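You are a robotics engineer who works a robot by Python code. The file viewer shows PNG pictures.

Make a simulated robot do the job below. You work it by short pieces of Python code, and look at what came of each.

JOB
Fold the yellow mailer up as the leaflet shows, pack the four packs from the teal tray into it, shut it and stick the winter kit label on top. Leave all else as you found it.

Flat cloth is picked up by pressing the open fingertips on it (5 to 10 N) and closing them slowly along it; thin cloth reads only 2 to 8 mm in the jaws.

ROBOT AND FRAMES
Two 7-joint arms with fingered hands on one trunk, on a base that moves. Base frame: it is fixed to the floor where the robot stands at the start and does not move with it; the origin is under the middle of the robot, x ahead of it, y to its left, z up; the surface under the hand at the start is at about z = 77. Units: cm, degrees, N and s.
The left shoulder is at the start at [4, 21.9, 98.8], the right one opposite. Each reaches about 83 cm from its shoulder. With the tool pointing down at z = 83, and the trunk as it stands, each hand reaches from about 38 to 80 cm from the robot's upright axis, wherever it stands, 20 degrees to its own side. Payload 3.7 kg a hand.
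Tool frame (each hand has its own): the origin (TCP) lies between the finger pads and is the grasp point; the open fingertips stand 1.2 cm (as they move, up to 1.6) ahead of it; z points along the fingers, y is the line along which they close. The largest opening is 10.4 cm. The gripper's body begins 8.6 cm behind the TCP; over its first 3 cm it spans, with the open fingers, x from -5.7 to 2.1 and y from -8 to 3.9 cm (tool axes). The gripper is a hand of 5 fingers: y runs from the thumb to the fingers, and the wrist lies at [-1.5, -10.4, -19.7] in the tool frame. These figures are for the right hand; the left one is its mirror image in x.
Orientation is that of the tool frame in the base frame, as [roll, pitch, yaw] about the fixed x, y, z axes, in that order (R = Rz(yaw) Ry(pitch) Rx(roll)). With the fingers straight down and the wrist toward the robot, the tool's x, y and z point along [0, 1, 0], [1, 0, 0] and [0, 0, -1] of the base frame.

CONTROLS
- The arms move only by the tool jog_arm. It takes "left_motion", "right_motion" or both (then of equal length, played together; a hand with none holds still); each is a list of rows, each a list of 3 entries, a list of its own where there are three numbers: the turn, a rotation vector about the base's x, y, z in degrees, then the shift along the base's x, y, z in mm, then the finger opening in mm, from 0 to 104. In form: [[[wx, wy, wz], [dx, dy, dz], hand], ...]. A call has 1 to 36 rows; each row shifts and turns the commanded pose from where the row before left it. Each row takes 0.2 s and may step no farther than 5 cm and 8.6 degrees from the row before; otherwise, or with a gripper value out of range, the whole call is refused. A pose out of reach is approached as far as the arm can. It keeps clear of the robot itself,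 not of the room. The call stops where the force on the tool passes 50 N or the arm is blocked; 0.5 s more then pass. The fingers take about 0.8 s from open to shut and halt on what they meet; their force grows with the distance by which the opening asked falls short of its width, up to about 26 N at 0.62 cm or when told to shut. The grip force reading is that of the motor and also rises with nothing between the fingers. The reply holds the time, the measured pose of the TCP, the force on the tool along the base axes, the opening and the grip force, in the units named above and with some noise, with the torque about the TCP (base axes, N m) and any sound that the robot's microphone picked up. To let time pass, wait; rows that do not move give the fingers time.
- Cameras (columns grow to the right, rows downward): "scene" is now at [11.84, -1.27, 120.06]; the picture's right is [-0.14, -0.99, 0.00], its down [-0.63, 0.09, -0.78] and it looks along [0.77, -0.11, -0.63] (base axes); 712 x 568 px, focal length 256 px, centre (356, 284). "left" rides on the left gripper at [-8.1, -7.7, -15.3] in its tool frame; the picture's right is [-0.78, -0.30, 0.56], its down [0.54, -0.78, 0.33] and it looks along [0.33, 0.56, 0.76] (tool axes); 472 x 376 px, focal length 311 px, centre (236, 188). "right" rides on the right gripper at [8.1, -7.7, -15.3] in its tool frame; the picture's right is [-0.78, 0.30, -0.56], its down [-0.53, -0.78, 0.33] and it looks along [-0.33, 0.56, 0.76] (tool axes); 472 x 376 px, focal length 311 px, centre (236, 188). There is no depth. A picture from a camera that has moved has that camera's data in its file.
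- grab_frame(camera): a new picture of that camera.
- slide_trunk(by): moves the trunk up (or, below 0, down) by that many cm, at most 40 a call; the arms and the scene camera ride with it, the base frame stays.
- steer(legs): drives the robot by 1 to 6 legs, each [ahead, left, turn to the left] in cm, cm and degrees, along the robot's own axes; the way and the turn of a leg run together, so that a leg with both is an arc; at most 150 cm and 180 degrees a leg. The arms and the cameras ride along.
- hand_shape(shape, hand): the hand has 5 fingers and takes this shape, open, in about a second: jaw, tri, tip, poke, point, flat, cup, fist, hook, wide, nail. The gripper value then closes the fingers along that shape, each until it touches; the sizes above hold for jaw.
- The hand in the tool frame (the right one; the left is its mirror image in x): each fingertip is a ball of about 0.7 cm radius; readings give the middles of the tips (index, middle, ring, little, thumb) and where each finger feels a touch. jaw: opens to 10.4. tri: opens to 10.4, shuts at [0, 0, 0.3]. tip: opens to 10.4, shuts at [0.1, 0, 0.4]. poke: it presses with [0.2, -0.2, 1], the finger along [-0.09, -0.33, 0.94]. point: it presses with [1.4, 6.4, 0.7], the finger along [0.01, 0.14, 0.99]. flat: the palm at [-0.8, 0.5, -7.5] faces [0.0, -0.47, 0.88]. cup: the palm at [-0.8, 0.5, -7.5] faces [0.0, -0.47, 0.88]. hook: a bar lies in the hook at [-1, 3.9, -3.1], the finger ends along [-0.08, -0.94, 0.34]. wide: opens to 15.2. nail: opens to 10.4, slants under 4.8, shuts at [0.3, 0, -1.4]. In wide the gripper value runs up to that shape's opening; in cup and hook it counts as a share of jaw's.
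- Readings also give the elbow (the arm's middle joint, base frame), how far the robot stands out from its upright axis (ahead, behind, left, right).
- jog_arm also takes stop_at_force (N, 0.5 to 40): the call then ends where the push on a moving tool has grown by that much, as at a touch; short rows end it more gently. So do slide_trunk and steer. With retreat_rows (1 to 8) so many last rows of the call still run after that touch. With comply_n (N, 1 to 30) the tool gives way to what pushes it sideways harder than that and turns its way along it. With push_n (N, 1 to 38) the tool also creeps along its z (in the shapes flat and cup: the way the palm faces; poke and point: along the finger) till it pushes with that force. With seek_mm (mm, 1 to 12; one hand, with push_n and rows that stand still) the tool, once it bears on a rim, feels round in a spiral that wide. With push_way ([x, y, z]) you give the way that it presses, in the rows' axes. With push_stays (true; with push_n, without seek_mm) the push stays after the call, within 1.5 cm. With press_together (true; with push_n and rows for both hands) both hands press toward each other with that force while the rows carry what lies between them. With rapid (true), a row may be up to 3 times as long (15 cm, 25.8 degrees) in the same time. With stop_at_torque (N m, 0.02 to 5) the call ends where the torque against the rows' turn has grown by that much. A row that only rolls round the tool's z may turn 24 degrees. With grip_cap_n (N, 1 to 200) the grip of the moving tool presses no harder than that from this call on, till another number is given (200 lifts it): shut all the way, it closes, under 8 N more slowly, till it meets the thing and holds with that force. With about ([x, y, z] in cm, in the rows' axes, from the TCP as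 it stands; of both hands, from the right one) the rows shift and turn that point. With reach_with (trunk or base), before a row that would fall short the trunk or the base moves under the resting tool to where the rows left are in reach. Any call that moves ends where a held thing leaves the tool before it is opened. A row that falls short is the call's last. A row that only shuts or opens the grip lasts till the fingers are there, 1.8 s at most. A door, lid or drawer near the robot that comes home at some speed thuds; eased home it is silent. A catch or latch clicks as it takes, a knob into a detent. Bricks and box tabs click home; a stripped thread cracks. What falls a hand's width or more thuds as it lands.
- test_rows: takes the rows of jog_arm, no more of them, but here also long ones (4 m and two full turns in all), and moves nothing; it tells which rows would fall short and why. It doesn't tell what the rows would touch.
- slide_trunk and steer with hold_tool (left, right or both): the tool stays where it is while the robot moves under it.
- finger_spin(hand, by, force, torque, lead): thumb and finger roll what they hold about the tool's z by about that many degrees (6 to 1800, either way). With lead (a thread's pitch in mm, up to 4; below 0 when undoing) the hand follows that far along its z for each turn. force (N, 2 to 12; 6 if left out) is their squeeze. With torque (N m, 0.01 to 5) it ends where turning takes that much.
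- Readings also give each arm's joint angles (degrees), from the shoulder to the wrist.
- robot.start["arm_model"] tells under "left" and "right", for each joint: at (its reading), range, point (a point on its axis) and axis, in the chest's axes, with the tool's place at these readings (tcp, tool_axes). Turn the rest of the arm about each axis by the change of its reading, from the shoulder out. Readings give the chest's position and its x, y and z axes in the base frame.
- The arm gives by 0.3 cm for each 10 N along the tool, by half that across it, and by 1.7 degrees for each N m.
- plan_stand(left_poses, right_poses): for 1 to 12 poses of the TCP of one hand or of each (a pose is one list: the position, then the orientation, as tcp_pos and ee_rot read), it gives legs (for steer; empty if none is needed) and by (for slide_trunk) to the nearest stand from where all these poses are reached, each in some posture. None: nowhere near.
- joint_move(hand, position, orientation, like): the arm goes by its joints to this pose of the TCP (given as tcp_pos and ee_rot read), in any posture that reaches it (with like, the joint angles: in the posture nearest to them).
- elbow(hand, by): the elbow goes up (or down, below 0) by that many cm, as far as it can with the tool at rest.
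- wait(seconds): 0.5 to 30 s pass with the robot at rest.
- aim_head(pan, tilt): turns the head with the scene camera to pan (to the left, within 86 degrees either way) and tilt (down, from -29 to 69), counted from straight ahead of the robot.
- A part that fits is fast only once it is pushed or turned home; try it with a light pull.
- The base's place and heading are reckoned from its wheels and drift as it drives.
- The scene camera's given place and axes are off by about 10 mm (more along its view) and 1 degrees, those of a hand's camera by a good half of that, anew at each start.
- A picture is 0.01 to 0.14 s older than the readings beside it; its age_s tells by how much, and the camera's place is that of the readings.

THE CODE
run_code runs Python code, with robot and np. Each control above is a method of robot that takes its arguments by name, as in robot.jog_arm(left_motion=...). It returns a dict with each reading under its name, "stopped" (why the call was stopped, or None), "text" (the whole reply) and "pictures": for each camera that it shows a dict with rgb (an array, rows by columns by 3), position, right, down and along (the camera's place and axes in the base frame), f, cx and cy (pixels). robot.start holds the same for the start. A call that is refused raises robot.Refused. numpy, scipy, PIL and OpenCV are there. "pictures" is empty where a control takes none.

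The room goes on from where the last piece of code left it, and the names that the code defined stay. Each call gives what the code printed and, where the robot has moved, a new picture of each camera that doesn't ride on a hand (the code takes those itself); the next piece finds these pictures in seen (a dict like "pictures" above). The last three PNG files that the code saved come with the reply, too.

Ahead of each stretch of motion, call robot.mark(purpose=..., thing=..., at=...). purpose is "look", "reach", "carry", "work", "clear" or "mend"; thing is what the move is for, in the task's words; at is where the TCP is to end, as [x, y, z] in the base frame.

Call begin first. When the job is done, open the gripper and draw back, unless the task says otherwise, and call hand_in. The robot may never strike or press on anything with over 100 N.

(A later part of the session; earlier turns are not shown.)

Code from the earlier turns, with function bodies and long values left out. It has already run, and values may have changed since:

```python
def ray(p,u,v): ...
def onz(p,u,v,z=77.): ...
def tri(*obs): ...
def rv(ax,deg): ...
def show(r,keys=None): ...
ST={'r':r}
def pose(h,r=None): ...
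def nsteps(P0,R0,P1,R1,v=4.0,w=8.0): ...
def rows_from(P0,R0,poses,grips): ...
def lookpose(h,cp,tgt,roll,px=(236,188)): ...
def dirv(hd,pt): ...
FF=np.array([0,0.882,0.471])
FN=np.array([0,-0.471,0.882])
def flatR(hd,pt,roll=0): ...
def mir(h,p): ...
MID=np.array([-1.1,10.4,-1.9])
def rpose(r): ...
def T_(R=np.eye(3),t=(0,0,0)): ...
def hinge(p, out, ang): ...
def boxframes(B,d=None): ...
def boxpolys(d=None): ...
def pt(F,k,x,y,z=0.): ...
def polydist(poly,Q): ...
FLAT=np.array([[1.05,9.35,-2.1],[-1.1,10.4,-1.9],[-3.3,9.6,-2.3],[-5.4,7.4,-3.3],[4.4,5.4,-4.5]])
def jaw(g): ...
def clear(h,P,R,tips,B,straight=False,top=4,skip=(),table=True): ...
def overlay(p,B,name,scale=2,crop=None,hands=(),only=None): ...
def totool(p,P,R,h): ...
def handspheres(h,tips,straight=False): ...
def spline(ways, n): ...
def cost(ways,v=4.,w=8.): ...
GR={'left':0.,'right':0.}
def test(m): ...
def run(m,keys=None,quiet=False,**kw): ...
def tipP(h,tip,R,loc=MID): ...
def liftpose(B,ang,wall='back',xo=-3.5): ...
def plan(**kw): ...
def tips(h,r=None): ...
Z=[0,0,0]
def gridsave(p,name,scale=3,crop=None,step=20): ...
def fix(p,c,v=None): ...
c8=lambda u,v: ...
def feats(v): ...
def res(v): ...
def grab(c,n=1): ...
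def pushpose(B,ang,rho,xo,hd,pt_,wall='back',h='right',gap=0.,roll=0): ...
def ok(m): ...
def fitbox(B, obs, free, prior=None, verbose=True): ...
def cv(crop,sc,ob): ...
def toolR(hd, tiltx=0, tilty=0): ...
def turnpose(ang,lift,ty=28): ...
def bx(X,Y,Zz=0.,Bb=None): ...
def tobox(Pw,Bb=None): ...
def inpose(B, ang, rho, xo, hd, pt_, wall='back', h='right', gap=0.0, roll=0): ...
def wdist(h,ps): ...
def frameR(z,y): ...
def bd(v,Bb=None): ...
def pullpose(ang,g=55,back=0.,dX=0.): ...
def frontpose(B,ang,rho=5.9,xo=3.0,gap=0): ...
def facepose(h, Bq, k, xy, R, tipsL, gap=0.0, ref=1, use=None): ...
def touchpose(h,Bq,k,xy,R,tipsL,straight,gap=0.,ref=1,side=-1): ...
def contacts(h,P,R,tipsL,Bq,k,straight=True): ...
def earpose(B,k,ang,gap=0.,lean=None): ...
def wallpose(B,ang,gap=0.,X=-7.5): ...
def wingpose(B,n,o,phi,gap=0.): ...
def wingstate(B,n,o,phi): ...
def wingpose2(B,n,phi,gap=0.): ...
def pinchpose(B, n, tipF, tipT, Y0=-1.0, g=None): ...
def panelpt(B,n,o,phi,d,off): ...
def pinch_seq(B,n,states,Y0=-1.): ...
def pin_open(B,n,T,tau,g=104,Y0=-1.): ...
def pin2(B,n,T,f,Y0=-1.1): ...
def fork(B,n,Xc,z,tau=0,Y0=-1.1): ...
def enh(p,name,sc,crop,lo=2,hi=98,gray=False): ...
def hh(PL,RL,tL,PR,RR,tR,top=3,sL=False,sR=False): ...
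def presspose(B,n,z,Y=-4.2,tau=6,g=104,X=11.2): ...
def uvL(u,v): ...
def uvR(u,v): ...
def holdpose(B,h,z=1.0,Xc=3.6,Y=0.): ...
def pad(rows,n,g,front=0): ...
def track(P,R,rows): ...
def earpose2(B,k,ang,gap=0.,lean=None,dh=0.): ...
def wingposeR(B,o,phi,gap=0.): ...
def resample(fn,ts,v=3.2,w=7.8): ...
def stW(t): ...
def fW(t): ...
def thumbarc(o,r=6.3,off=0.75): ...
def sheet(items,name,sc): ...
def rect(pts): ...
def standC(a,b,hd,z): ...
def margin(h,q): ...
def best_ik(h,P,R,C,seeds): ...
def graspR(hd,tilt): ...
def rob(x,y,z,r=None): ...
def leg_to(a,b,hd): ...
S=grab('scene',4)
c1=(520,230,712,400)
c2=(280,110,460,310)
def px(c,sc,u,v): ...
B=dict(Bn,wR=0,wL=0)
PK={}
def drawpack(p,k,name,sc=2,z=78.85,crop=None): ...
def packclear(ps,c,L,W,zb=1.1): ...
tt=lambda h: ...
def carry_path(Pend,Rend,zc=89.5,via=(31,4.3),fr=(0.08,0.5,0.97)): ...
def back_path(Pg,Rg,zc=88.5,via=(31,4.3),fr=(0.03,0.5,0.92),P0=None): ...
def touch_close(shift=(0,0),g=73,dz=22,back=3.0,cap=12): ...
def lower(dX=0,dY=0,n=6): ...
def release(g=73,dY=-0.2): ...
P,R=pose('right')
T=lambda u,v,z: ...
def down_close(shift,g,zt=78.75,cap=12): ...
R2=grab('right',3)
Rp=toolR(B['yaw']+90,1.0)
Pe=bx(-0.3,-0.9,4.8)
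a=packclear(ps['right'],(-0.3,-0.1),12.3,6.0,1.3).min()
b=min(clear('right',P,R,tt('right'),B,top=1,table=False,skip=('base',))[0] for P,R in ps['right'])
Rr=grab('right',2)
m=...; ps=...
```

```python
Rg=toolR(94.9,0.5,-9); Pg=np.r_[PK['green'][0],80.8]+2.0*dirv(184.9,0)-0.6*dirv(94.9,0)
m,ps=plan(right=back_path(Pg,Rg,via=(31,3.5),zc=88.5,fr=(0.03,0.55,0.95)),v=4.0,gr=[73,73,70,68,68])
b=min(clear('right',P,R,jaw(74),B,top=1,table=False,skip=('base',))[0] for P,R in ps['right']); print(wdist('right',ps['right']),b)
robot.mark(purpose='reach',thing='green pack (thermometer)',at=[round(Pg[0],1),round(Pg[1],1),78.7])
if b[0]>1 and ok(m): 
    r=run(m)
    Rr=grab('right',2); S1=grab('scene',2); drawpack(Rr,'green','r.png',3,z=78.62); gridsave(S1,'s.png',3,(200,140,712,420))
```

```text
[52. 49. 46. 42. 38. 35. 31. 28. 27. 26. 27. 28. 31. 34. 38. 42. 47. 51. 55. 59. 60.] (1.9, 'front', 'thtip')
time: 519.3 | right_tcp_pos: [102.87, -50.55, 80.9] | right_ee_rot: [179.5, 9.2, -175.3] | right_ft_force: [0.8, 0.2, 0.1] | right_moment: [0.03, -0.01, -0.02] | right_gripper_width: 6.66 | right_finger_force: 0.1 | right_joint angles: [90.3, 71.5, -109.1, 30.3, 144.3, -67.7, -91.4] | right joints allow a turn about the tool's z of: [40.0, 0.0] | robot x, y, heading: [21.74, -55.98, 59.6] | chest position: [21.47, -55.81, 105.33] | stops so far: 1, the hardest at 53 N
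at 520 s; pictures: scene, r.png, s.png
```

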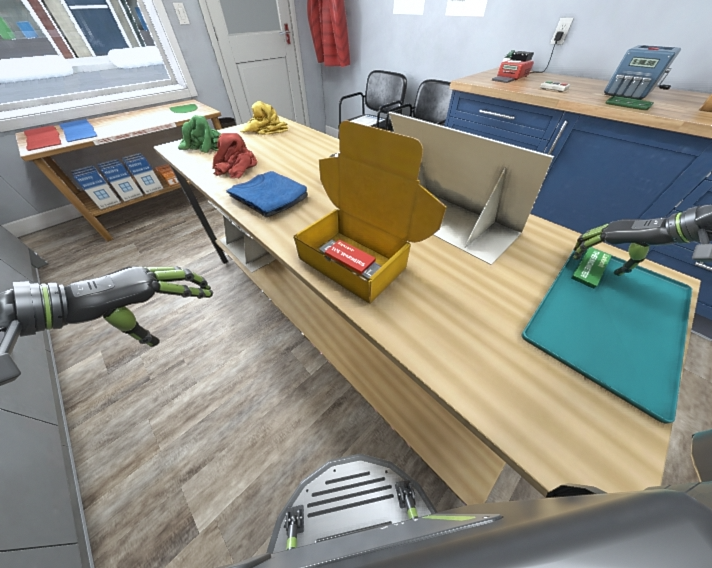

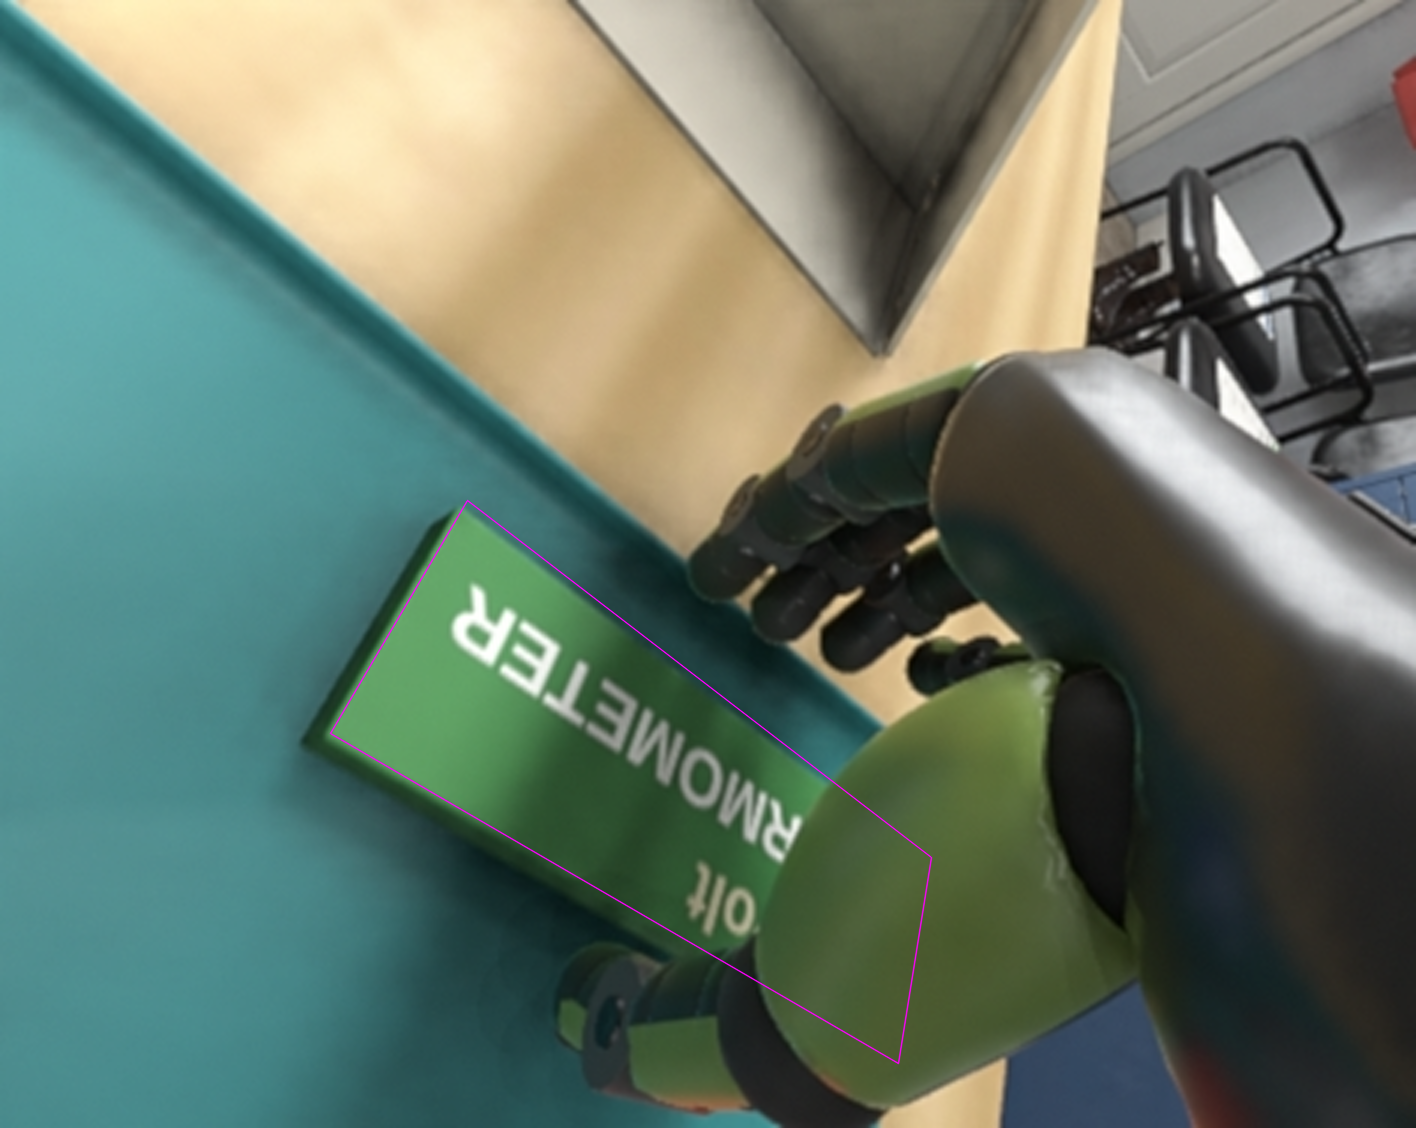

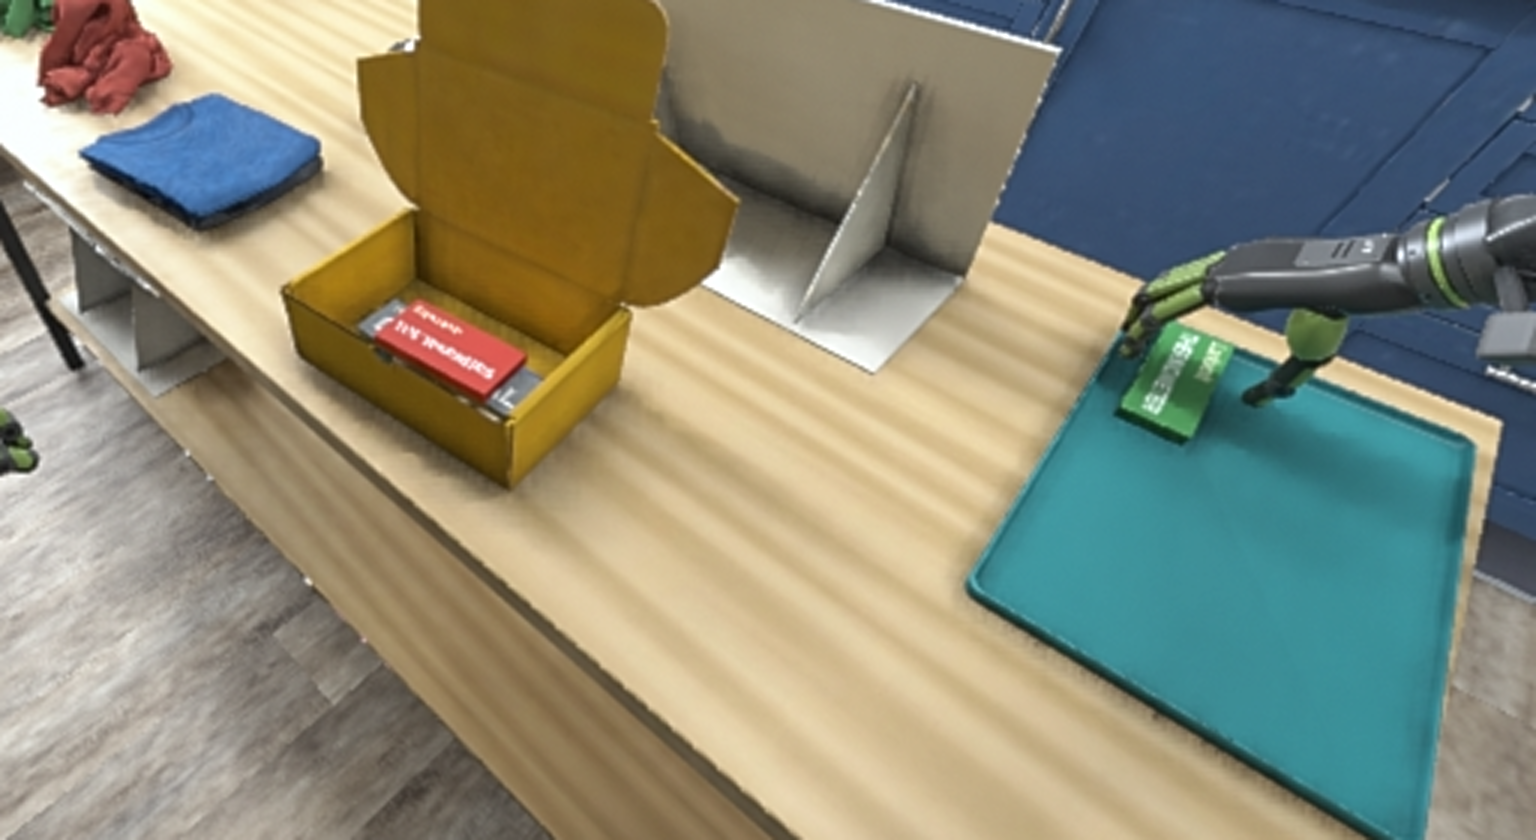

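```python
P,R=pose('right')
print('far edge',T(462,507,78.65),T(828,783,78.65),'near',T(328,735,78.65))
print('rim top',T(520,420,78.5),T(870,715,78.5))
print(ST['r']['right_fingertips'])
print(robot.test_rows(right_motion=[[Z,[0,-2,-3],68]]+[[Z,[0,0,-4.8],68]]*4)['text'][:300])
```

```text
far edge [5.74 2.45 1.37] [-4.96  2.53  3.11] near [ 5.72 -2.36  1.33]
rim top [5.62 5.02 1.56] [-5.98  5.05  3.44]
[[0.6, 4.11, 0.42], [-1.1, 4.07, 0.34], [-2.63, 4.28, 0.03], [-4.22, 4.03, -1.2], [0.02, -4.36, 0.19]]
every row is in reach
right fingertips at the last pose, as now bent (base frame): [[102.0, -46.9, 78.1], [103.7, -46.7, 78.4], [105.2, -46.5, 79.0], [106.5, -46.6, 80.5], [103.3, -55.2, 78.3]]
at 522 s; pictures: scene
```

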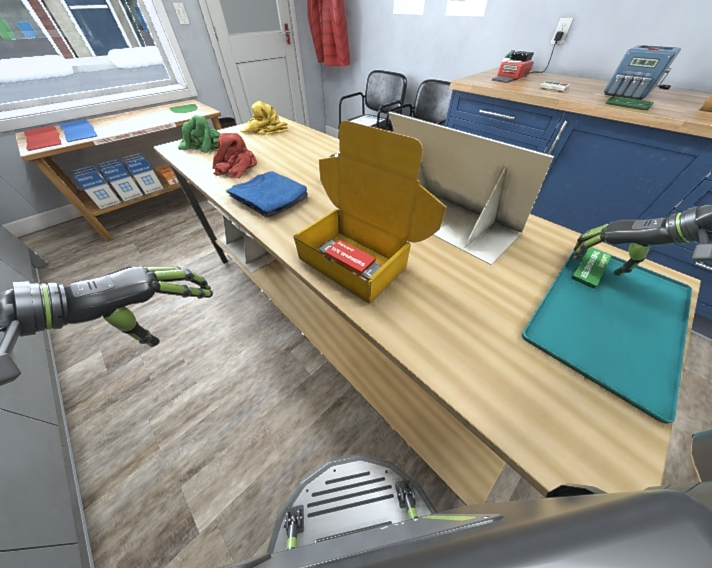

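```python
r=down_close(-0.5*R[:2,1],68,zt=78.78,cap=15)
R2=grab('right',3); gridsave(R2,'r.png',4,(20,100,340,376))
```

```text
None [102.73, -51.2, 78.63] [-0.5, 0.6, 0.9] [[1.05, 4.38, 1.21], None, None, None, None]
time: 527.4 | right_tcp_pos: [102.74, -51.34, 78.77] | right_ee_rot: [179.5, 9.1, -175.3] | right_ft_force: [-0.3, 0.3, 0.6] | right_mean force: [-0.12, -0.14, 0.24] | right_moment: [0.03, 0.04, 0.03] | right_gripper_width: 4.33 | right_finger_force: 15.1 | right_touch: [[0.6, 2.46, 0.42], [-1.09, 2.48, 0.52], [-3.14, 2.38, 0.83], -, [0.09, -2.58, 0.38]] | right_joint angles: [81.6, 72.2, -96.9, 30.2, 139.8, -67.7, -92.0] | right joints allow a turn about the tool's z of: [40.0, 0.0] | robot x, y, heading: [21.74, -55.98, 59.6] | chest position: [21.53, -55.82, 105.08] | stops so far: 1, the hardest at 53 N
[[0.62, 2.77, 0.35], [-1.08, 2.82, 0.37], [-2.65, 2.49, 0.04], [-4.22, 4.03, -1.2], [0.03, -3.02, 0.27]]
at 528 s; pictures: scene, r.png
```

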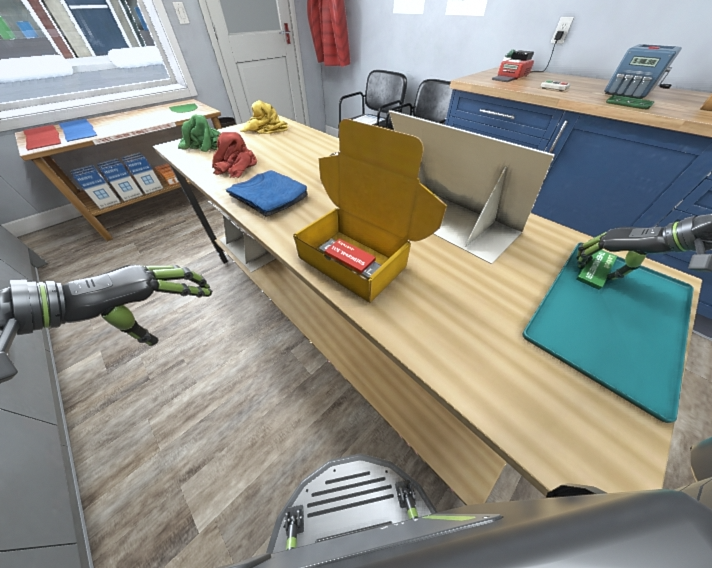

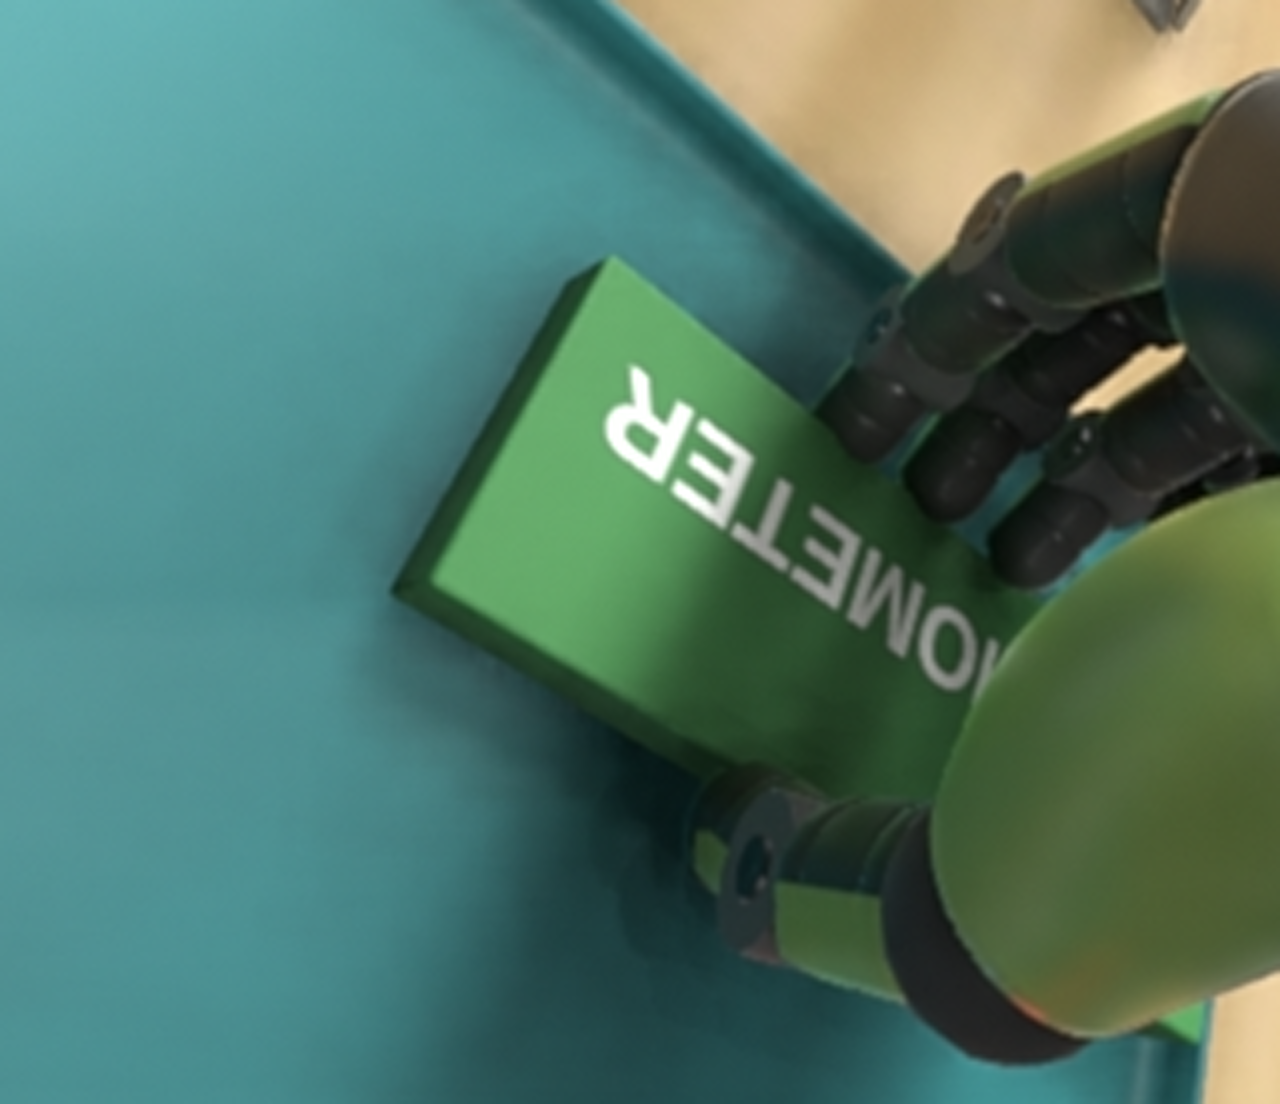

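```python
Pe=bx(-2.2,-0.9,6.2)
robot.mark(purpose='carry',thing='green pack (thermometer)',at=(Pe-[0,0,1]).round(1).tolist())
r=robot.jog_arm(right_motion=[[Z,[-2,0,10],0],[Z,[-6,0,20],0]]); ST['r']=r; show(r,['right'])
R2=grab('right',3); gridsave(R2,'r.png',4,(20,100,340,376)); S1=grab('scene',2); gridsave(S1,'s.png',8,c1)
```

```text
time: 528.8 | right_tcp_pos: [102.01, -51.37, 81.9] | right_ee_rot: [179.5, 9.2, -175.2] | right_ft_force: [-1.1, 0.3, -0.8] | right_moment: [0.0, 0.01, -0.02] | right_gripper_width: 4.25 | right_finger_force: 14.8 | right_touch: [[0.62, 2.4, 0.42], [-1.06, 2.39, 0.49], [-3.11, 2.42, 0.79], -, [0.12, -2.54, 0.27]] | right_joint angles: [87.7, 76.7, -96.7, 38.8, 132.8, -67.8, -85.6] | right joints allow a turn about the tool's z of: [190.0, -10.0] | robot x, y, heading: [21.74, -55.98, 59.6] | chest position: [21.48, -55.85, 105.08] | stops so far: 1, the hardest at 53 N
at 530 s; pictures: scene, r.png, s.png
```

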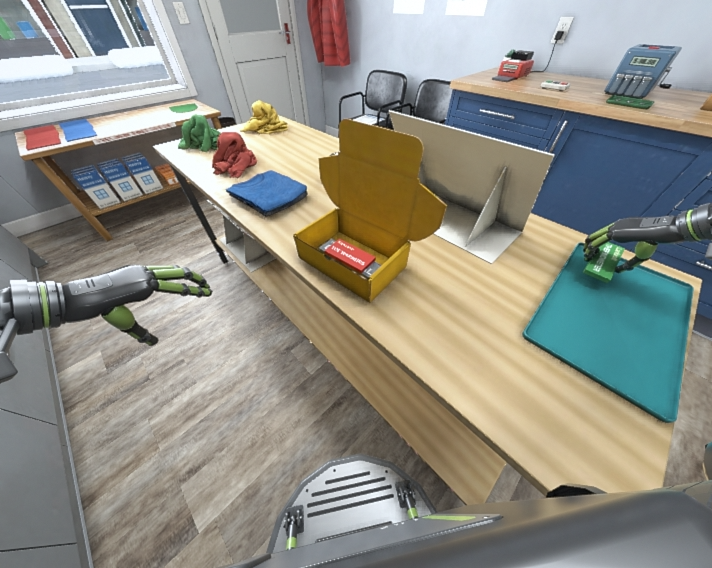

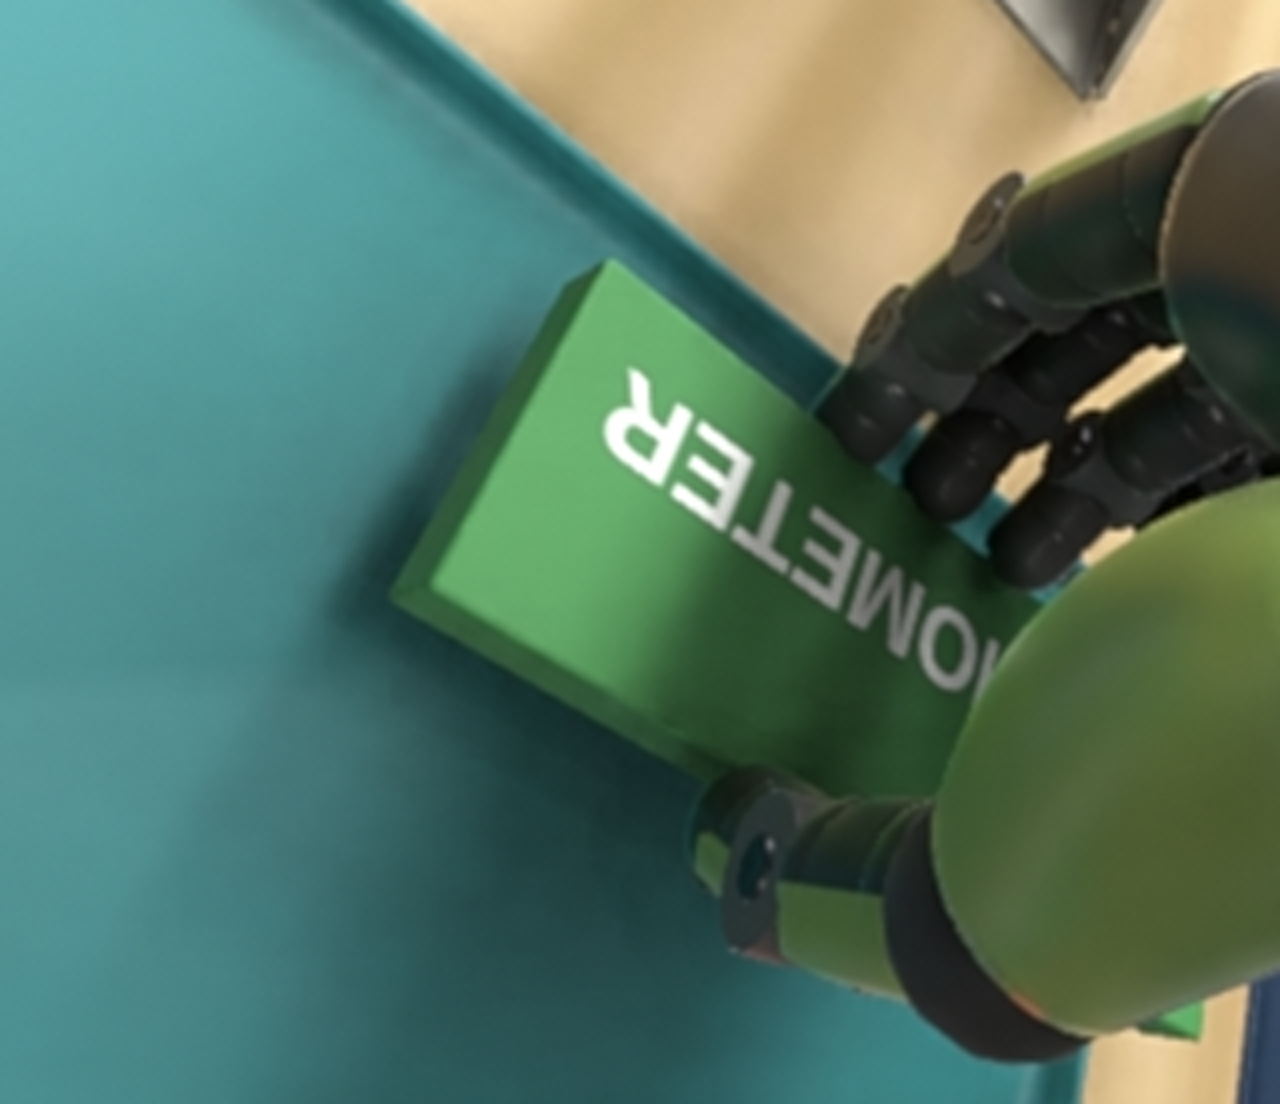

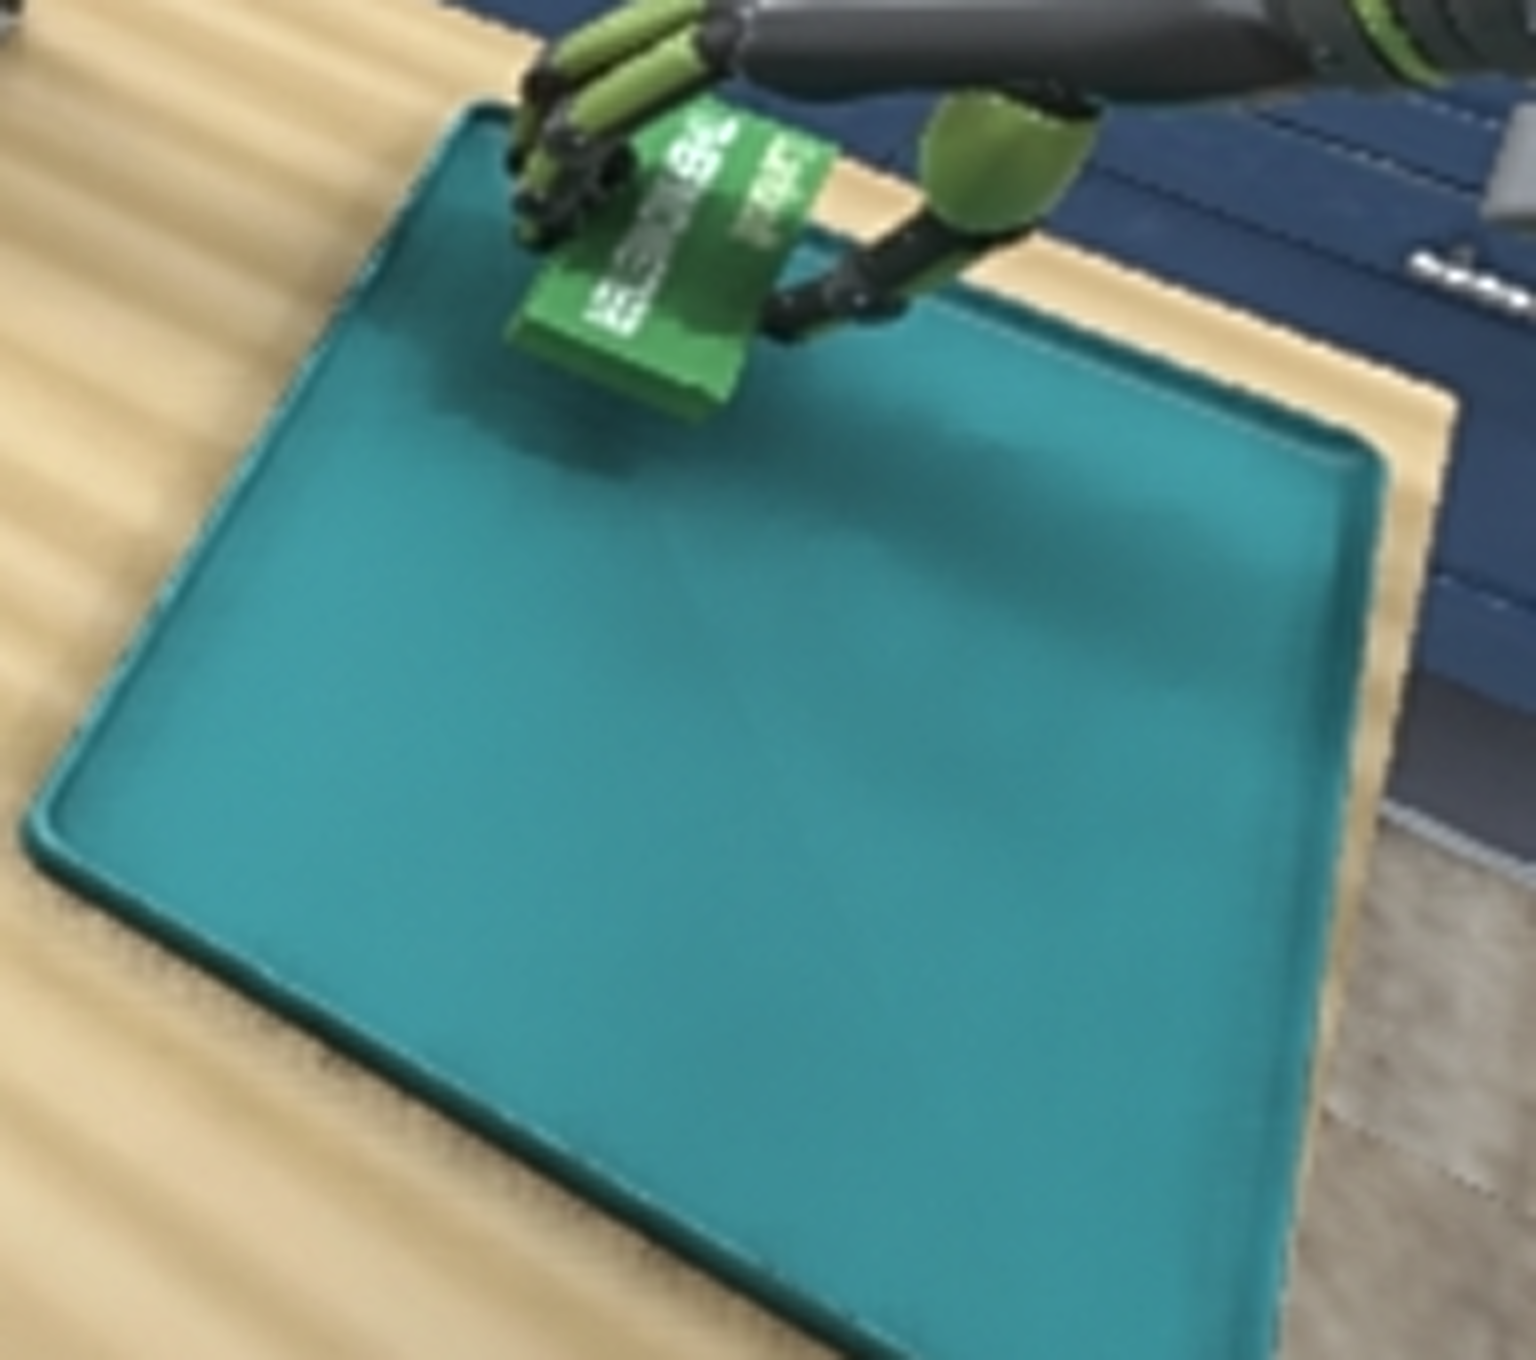

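```python
Rp=toolR(B['yaw']+90,0.5,-9.2); Pe=bx(-2.0,-1.0,6.1)
m,ps=plan(right=carry_path(Pe,Rp,via=(31,4.0),fr=(0.1,0.55,0.98))[1:],v=3.8,gr=0)
Rl=rv([0,1,0],9.2)
a=packclear([(P,R@Rl) for P,R in ps['right']],(-2.0,-0.1),15.2,5.0,1.3).min(); b=min(clear('right',P,R,tt('right'),B,top=1,table=False,skip=('base',))[0] for P,R in ps['right'])
print(wdist('right',ps['right']),a,b)
if a>1.5 and b[0]>1.0 and ok(m):
    r=run(m)
    Rr=grab('right',2); gridsave(Rr,'r.png',2); print(tobox(pose('right')[0]))
```

```text
[55. 52. 48. 44. 39. 35. 32. 29. 28. 27. 29. 31. 35. 40. 44. 48. 52. 56. 57. 58.] 2.6 (3.0, 'front', 'th')
STOPPED: stopped in row 20 (right hand): the held thing left the tool; the commanded pose is now the measured one | time: 537.5 | right_tcp_pos: [58.94, -5.99, 83.45] | right_ee_rot: [179.3, 9.2, 100.7] | right_ft_force: [-0.6, 0.7, 0.0] | right_moment: [0.01, -0.03, -0.05] | right_gripper_width: 1.44 | right_finger_force: 0.0 | right_joint angles: [93.0, -1.6, -102.4, 48.8, 64.3, -96.4, 95.6] | right joints allow a turn about the tool's z of: [20.0, -130.0] | robot x, y, heading: [21.74, -55.98, 59.6] | chest position: [21.3, -55.47, 105.31] | stops so far: 1, the hardest at 53 N | stopped in row 20 (right hand): the held thing left the tool; the commanded pose is now the measured one
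[-2.   -0.88  6.2 ]
at 538 s; pictures: scene, r.png
```

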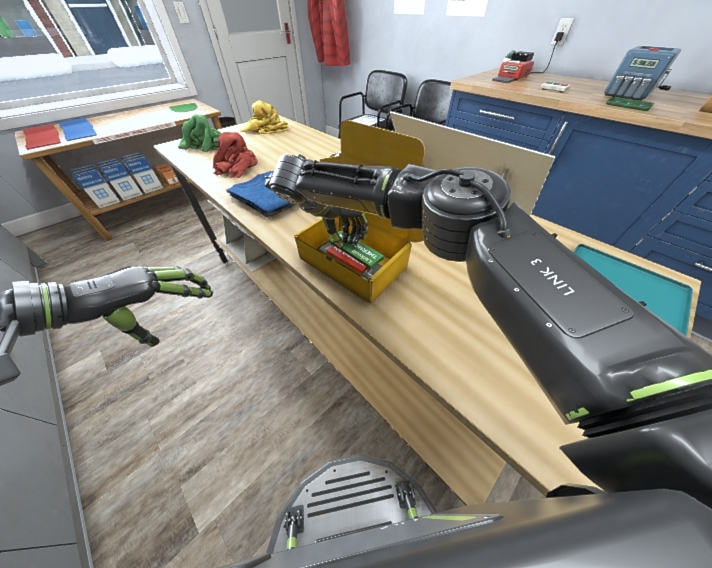

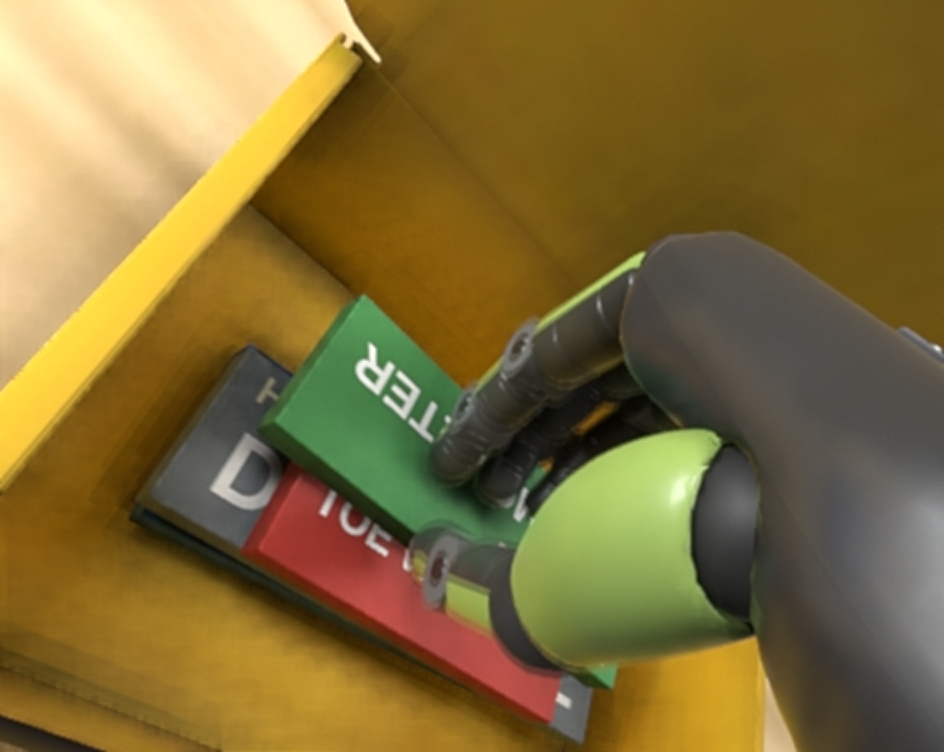

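```python
Rr=grab('right',4); S1=grab('scene',4); gridsave(Rr,'r.png',4,(40,110,350,376)); gridsave(S1,'s.png',10,(285,200,420,310))
c4=(40,110)
r=robot.wait(seconds=0.5); ST['r']=r; show(r,['right']); print(r['right_fingertips'])
```

```text
time: 543.2 | right_tcp_pos: [58.93, -6.0, 83.44] | right_ee_rot: [179.3, 9.2, 100.7] | right_ft_force: [-0.7, -0.2, 0.8] | right_mean force: [-0.34, -0.32, 0.34] | right_moment: [-0.01, 0.05, 0.03] | right_gripper_width: 0.0 | right_finger_force: 14.9 | right_joint angles: [93.0, -1.6, -102.4, 48.8, 64.3, -96.4, 95.6] | robot x, y, heading: [21.74, -55.98, 59.6] | chest position: [21.3, -55.48, 105.31] | stops so far: 1, the hardest at 53 N
[[0.72, 0.43, 0.36], [-1.13, 0.48, 0.39], [-2.7, 0.4, 0.06], [-4.25, 0.47, -1.16], [-0.1, 0.03, 0.1]]
at 543 s; pictures: scene, r.png, s.png
```

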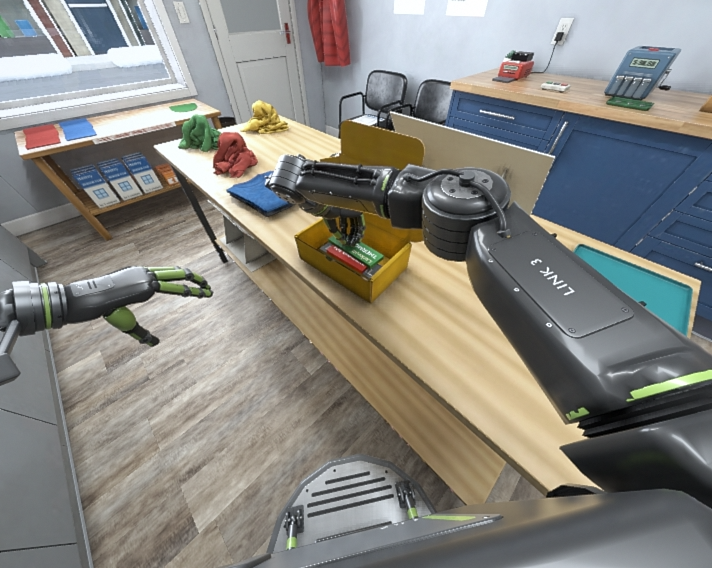

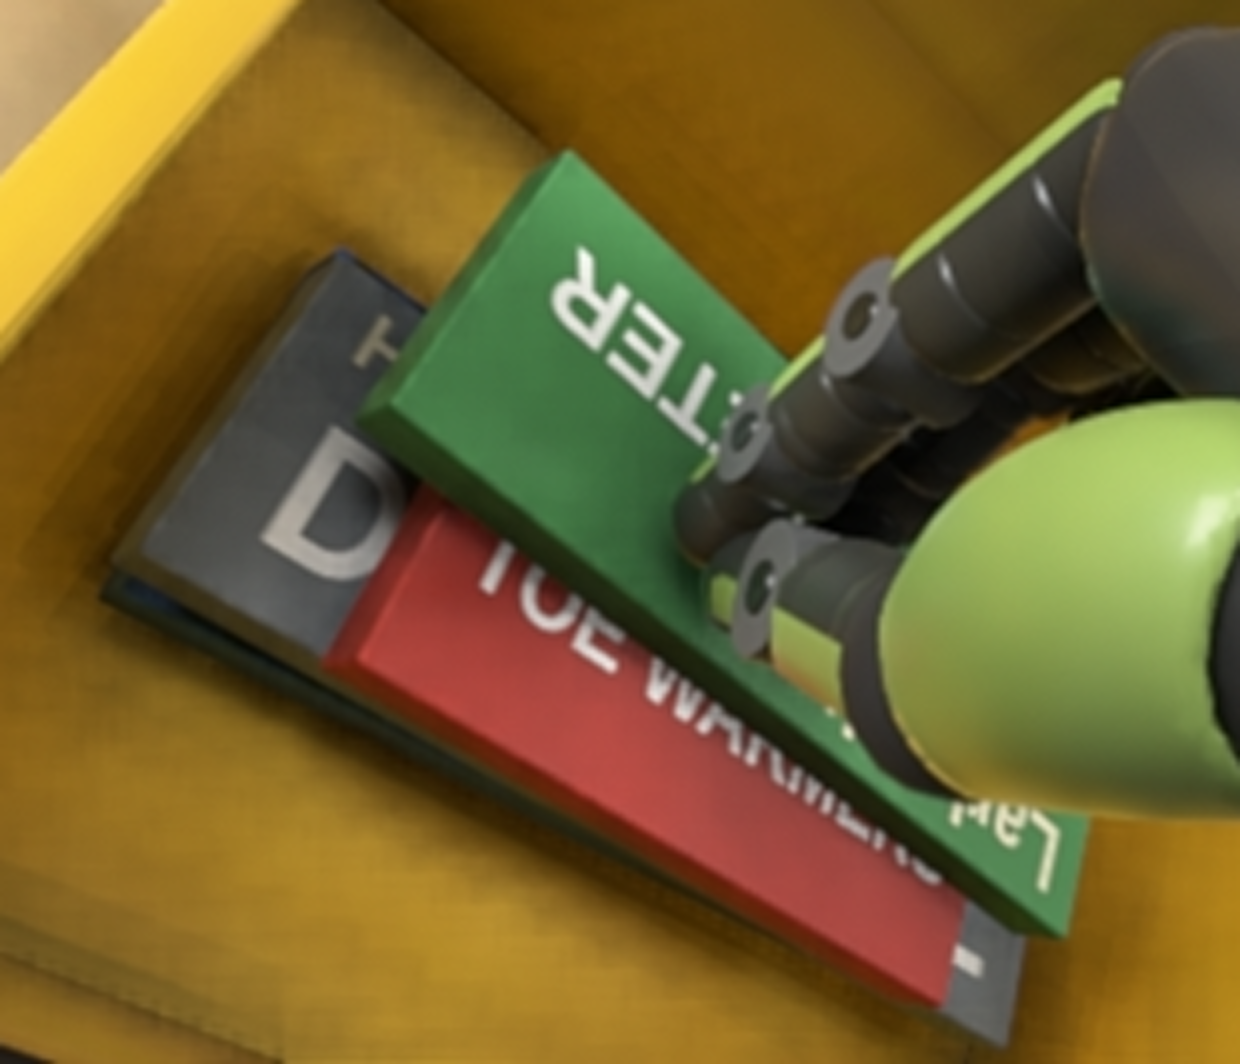

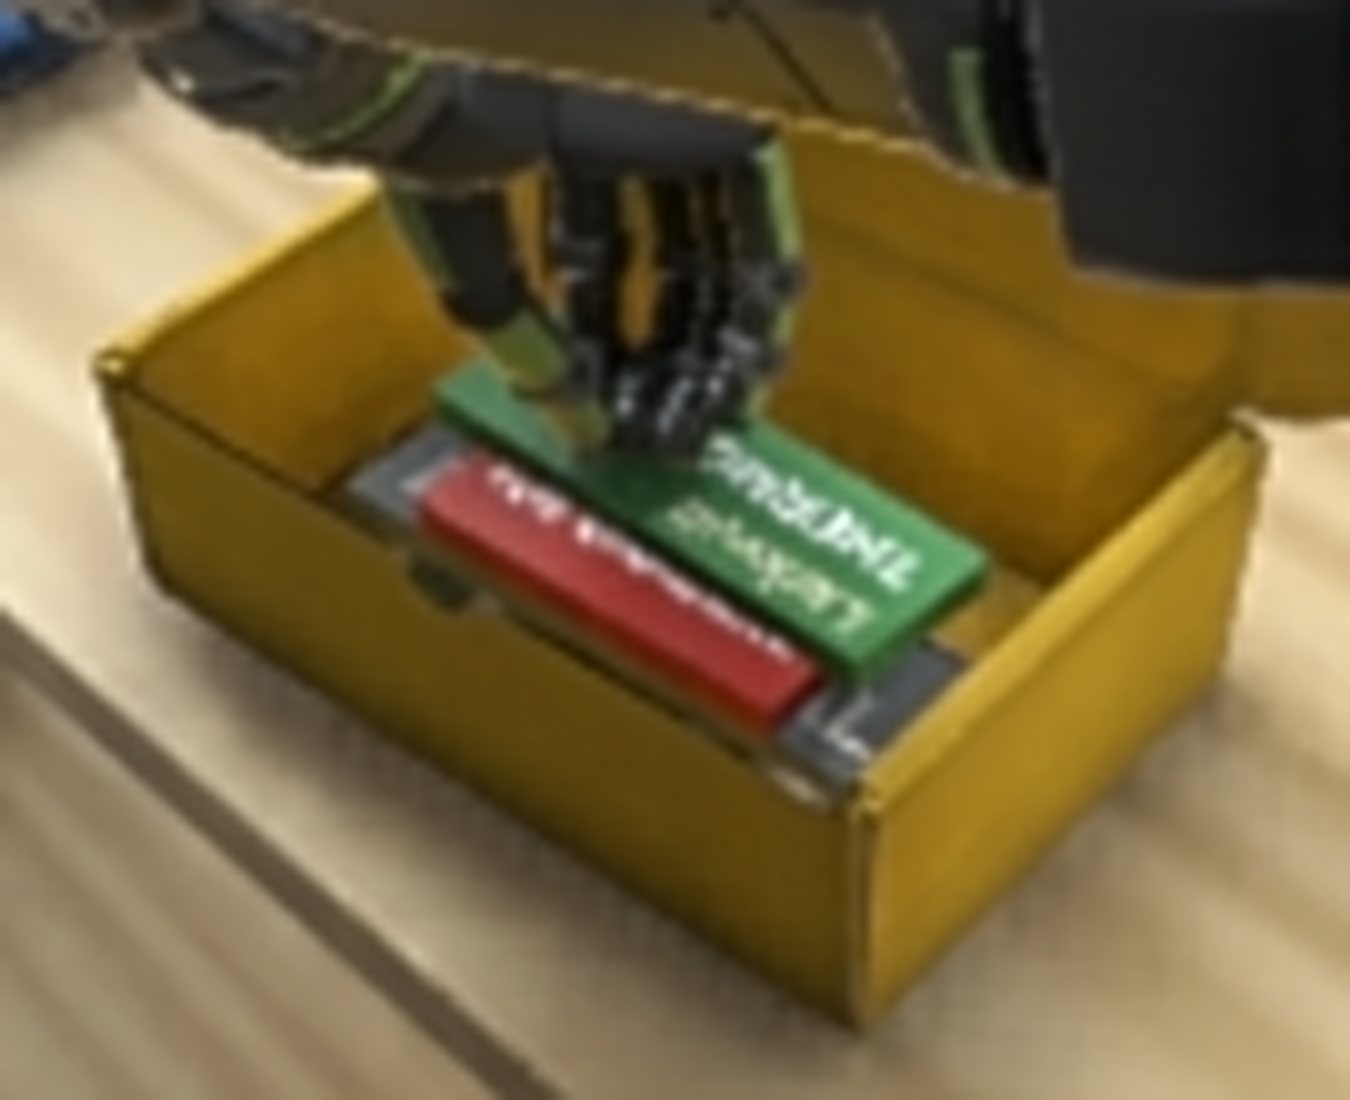

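```python
Tb=lambda u,v,z:tobox(onz(Rr,*px(c4,4,u,v),B['z']+z)).round(2)
print('green',Tb(568,150,4.95),Tb(385,405,4.95),Tb(1065,935,4.95))
print('red',Tb(358,658,3.8),Tb(945,1003,3.8))
print('grey',Tb(140,550,2.65),Tb(340,255,2.65),Tb(1008,1045,2.65))
c5=(285,200)
print(tobox(tri((Rr,*px(c4,4,1065,935)),(S1,*px(c5,10,868,660)))[0]), tobox(tri((Rr,*px(c4,4,385,405)),(S1,*px(c5,10,437,388)))[0]))
```

```text
green [-6.91  3.62  4.95] [-7.33 -1.24  4.95] [ 7.24 -2.24  4.95]
red [-5.69 -3.64  3.8 ] [ 5.96 -3.83  3.8 ]
grey [-8.33 -3.49  2.65] [-8.31  1.31  2.65] [ 9.16 -3.64  2.65]
[ 7.59 -2.1   4.72] [-7.31 -1.21  4.95]
at 543 s; pictures: none, as the robot has not moved
```

```python
print(FF,FN)
c,rad,nm=handspheres('right',FLAT,True)
for a,b,n in zip(c,rad,nm):
    if 'tip' in n or n in('palm','wrist','cam'): print(n,b,np.round([a[0],(a-MID)@FF,(a-MID)@FN],2))
print(sorted(set(nm)))
# wing outline from the scene picture
F=boxframes(B)
def onpanel(p,k,u,v,F=F):
    o,d=ray(p,u,v); n=F[k][:3,2]; X=o+d*((F[k][:3,3]-o)@n)/(d@n); return ((X-F[k][:3,3])@F[k][:3,:3])[:2].round(2)
for uv in [(775,783),(805,787),(845,782),(900,755),(957,706),(1002,575),(836,437)]: print('R',onpanel(S,'wR',*px(c2,6,*uv)))
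for uv in [(357,588),(320,560),(280,505),(245,420),(236,294),(352,275)]: print('L',onpanel(S,'wL',*px(c2,6,*uv)))
```

```text
[0.   0.88 0.47] [ 0.   -0.47  0.88]
wrist 4.6 [ -1.5  -26.77  -5.88]
cam 2.8 [  8.7  -24.59  -4.66]
palm 2.2 [  0.2  -14.58  -1.4 ]
palm 2.0 [  0.2  -12.21  -1.42]
palm 1.6 [  0.2  -10.09  -1.07]
palm 2.2 [ -1.6  -14.58  -1.4 ]
palm 2.0 [ -1.6  -12.21  -1.42]
palm 1.6 [ -1.6  -10.09  -1.07]
palm 2.2 [ -3.6  -14.58  -1.4 ]
palm 2.0 [ -3.6  -12.21  -1.42]
palm 1.6 [ -3.6  -10.09  -1.07]
idxtip 0.7 [ 1.05 -1.02  0.32]
midtip 0.7 [-1.1 -0.  -0. ]
ringtip 0.7 [-3.3  -0.89  0.02]
littip 0.7 [-5.4  -3.31  0.18]
thtip 0.7 [ 4.4  -5.63  0.06]
['cam', 'cuff', 'flange', 'idx', 'idxtip', 'lit', 'littip', 'mid', 'midtip', 'palm', 'ring', 'ringtip', 'stalk', 'th', 'thtip', 'wrist']
R [0.21 0.18]
R [-0.23  1.49]
R [-1.25  3.08]
R [-3.41  4.95]
R [-6.28  6.51]
R [-11.51   6.72]
R [-14.12  -0.13]
L [-0.02  0.16]
L [0.57 2.48]
L [2.51 4.9 ]
L [6.01 6.77]
L [11.6   6.63]
L [14.03 -0.22]
at 543 s; pictures: none, as the robot has not moved
```

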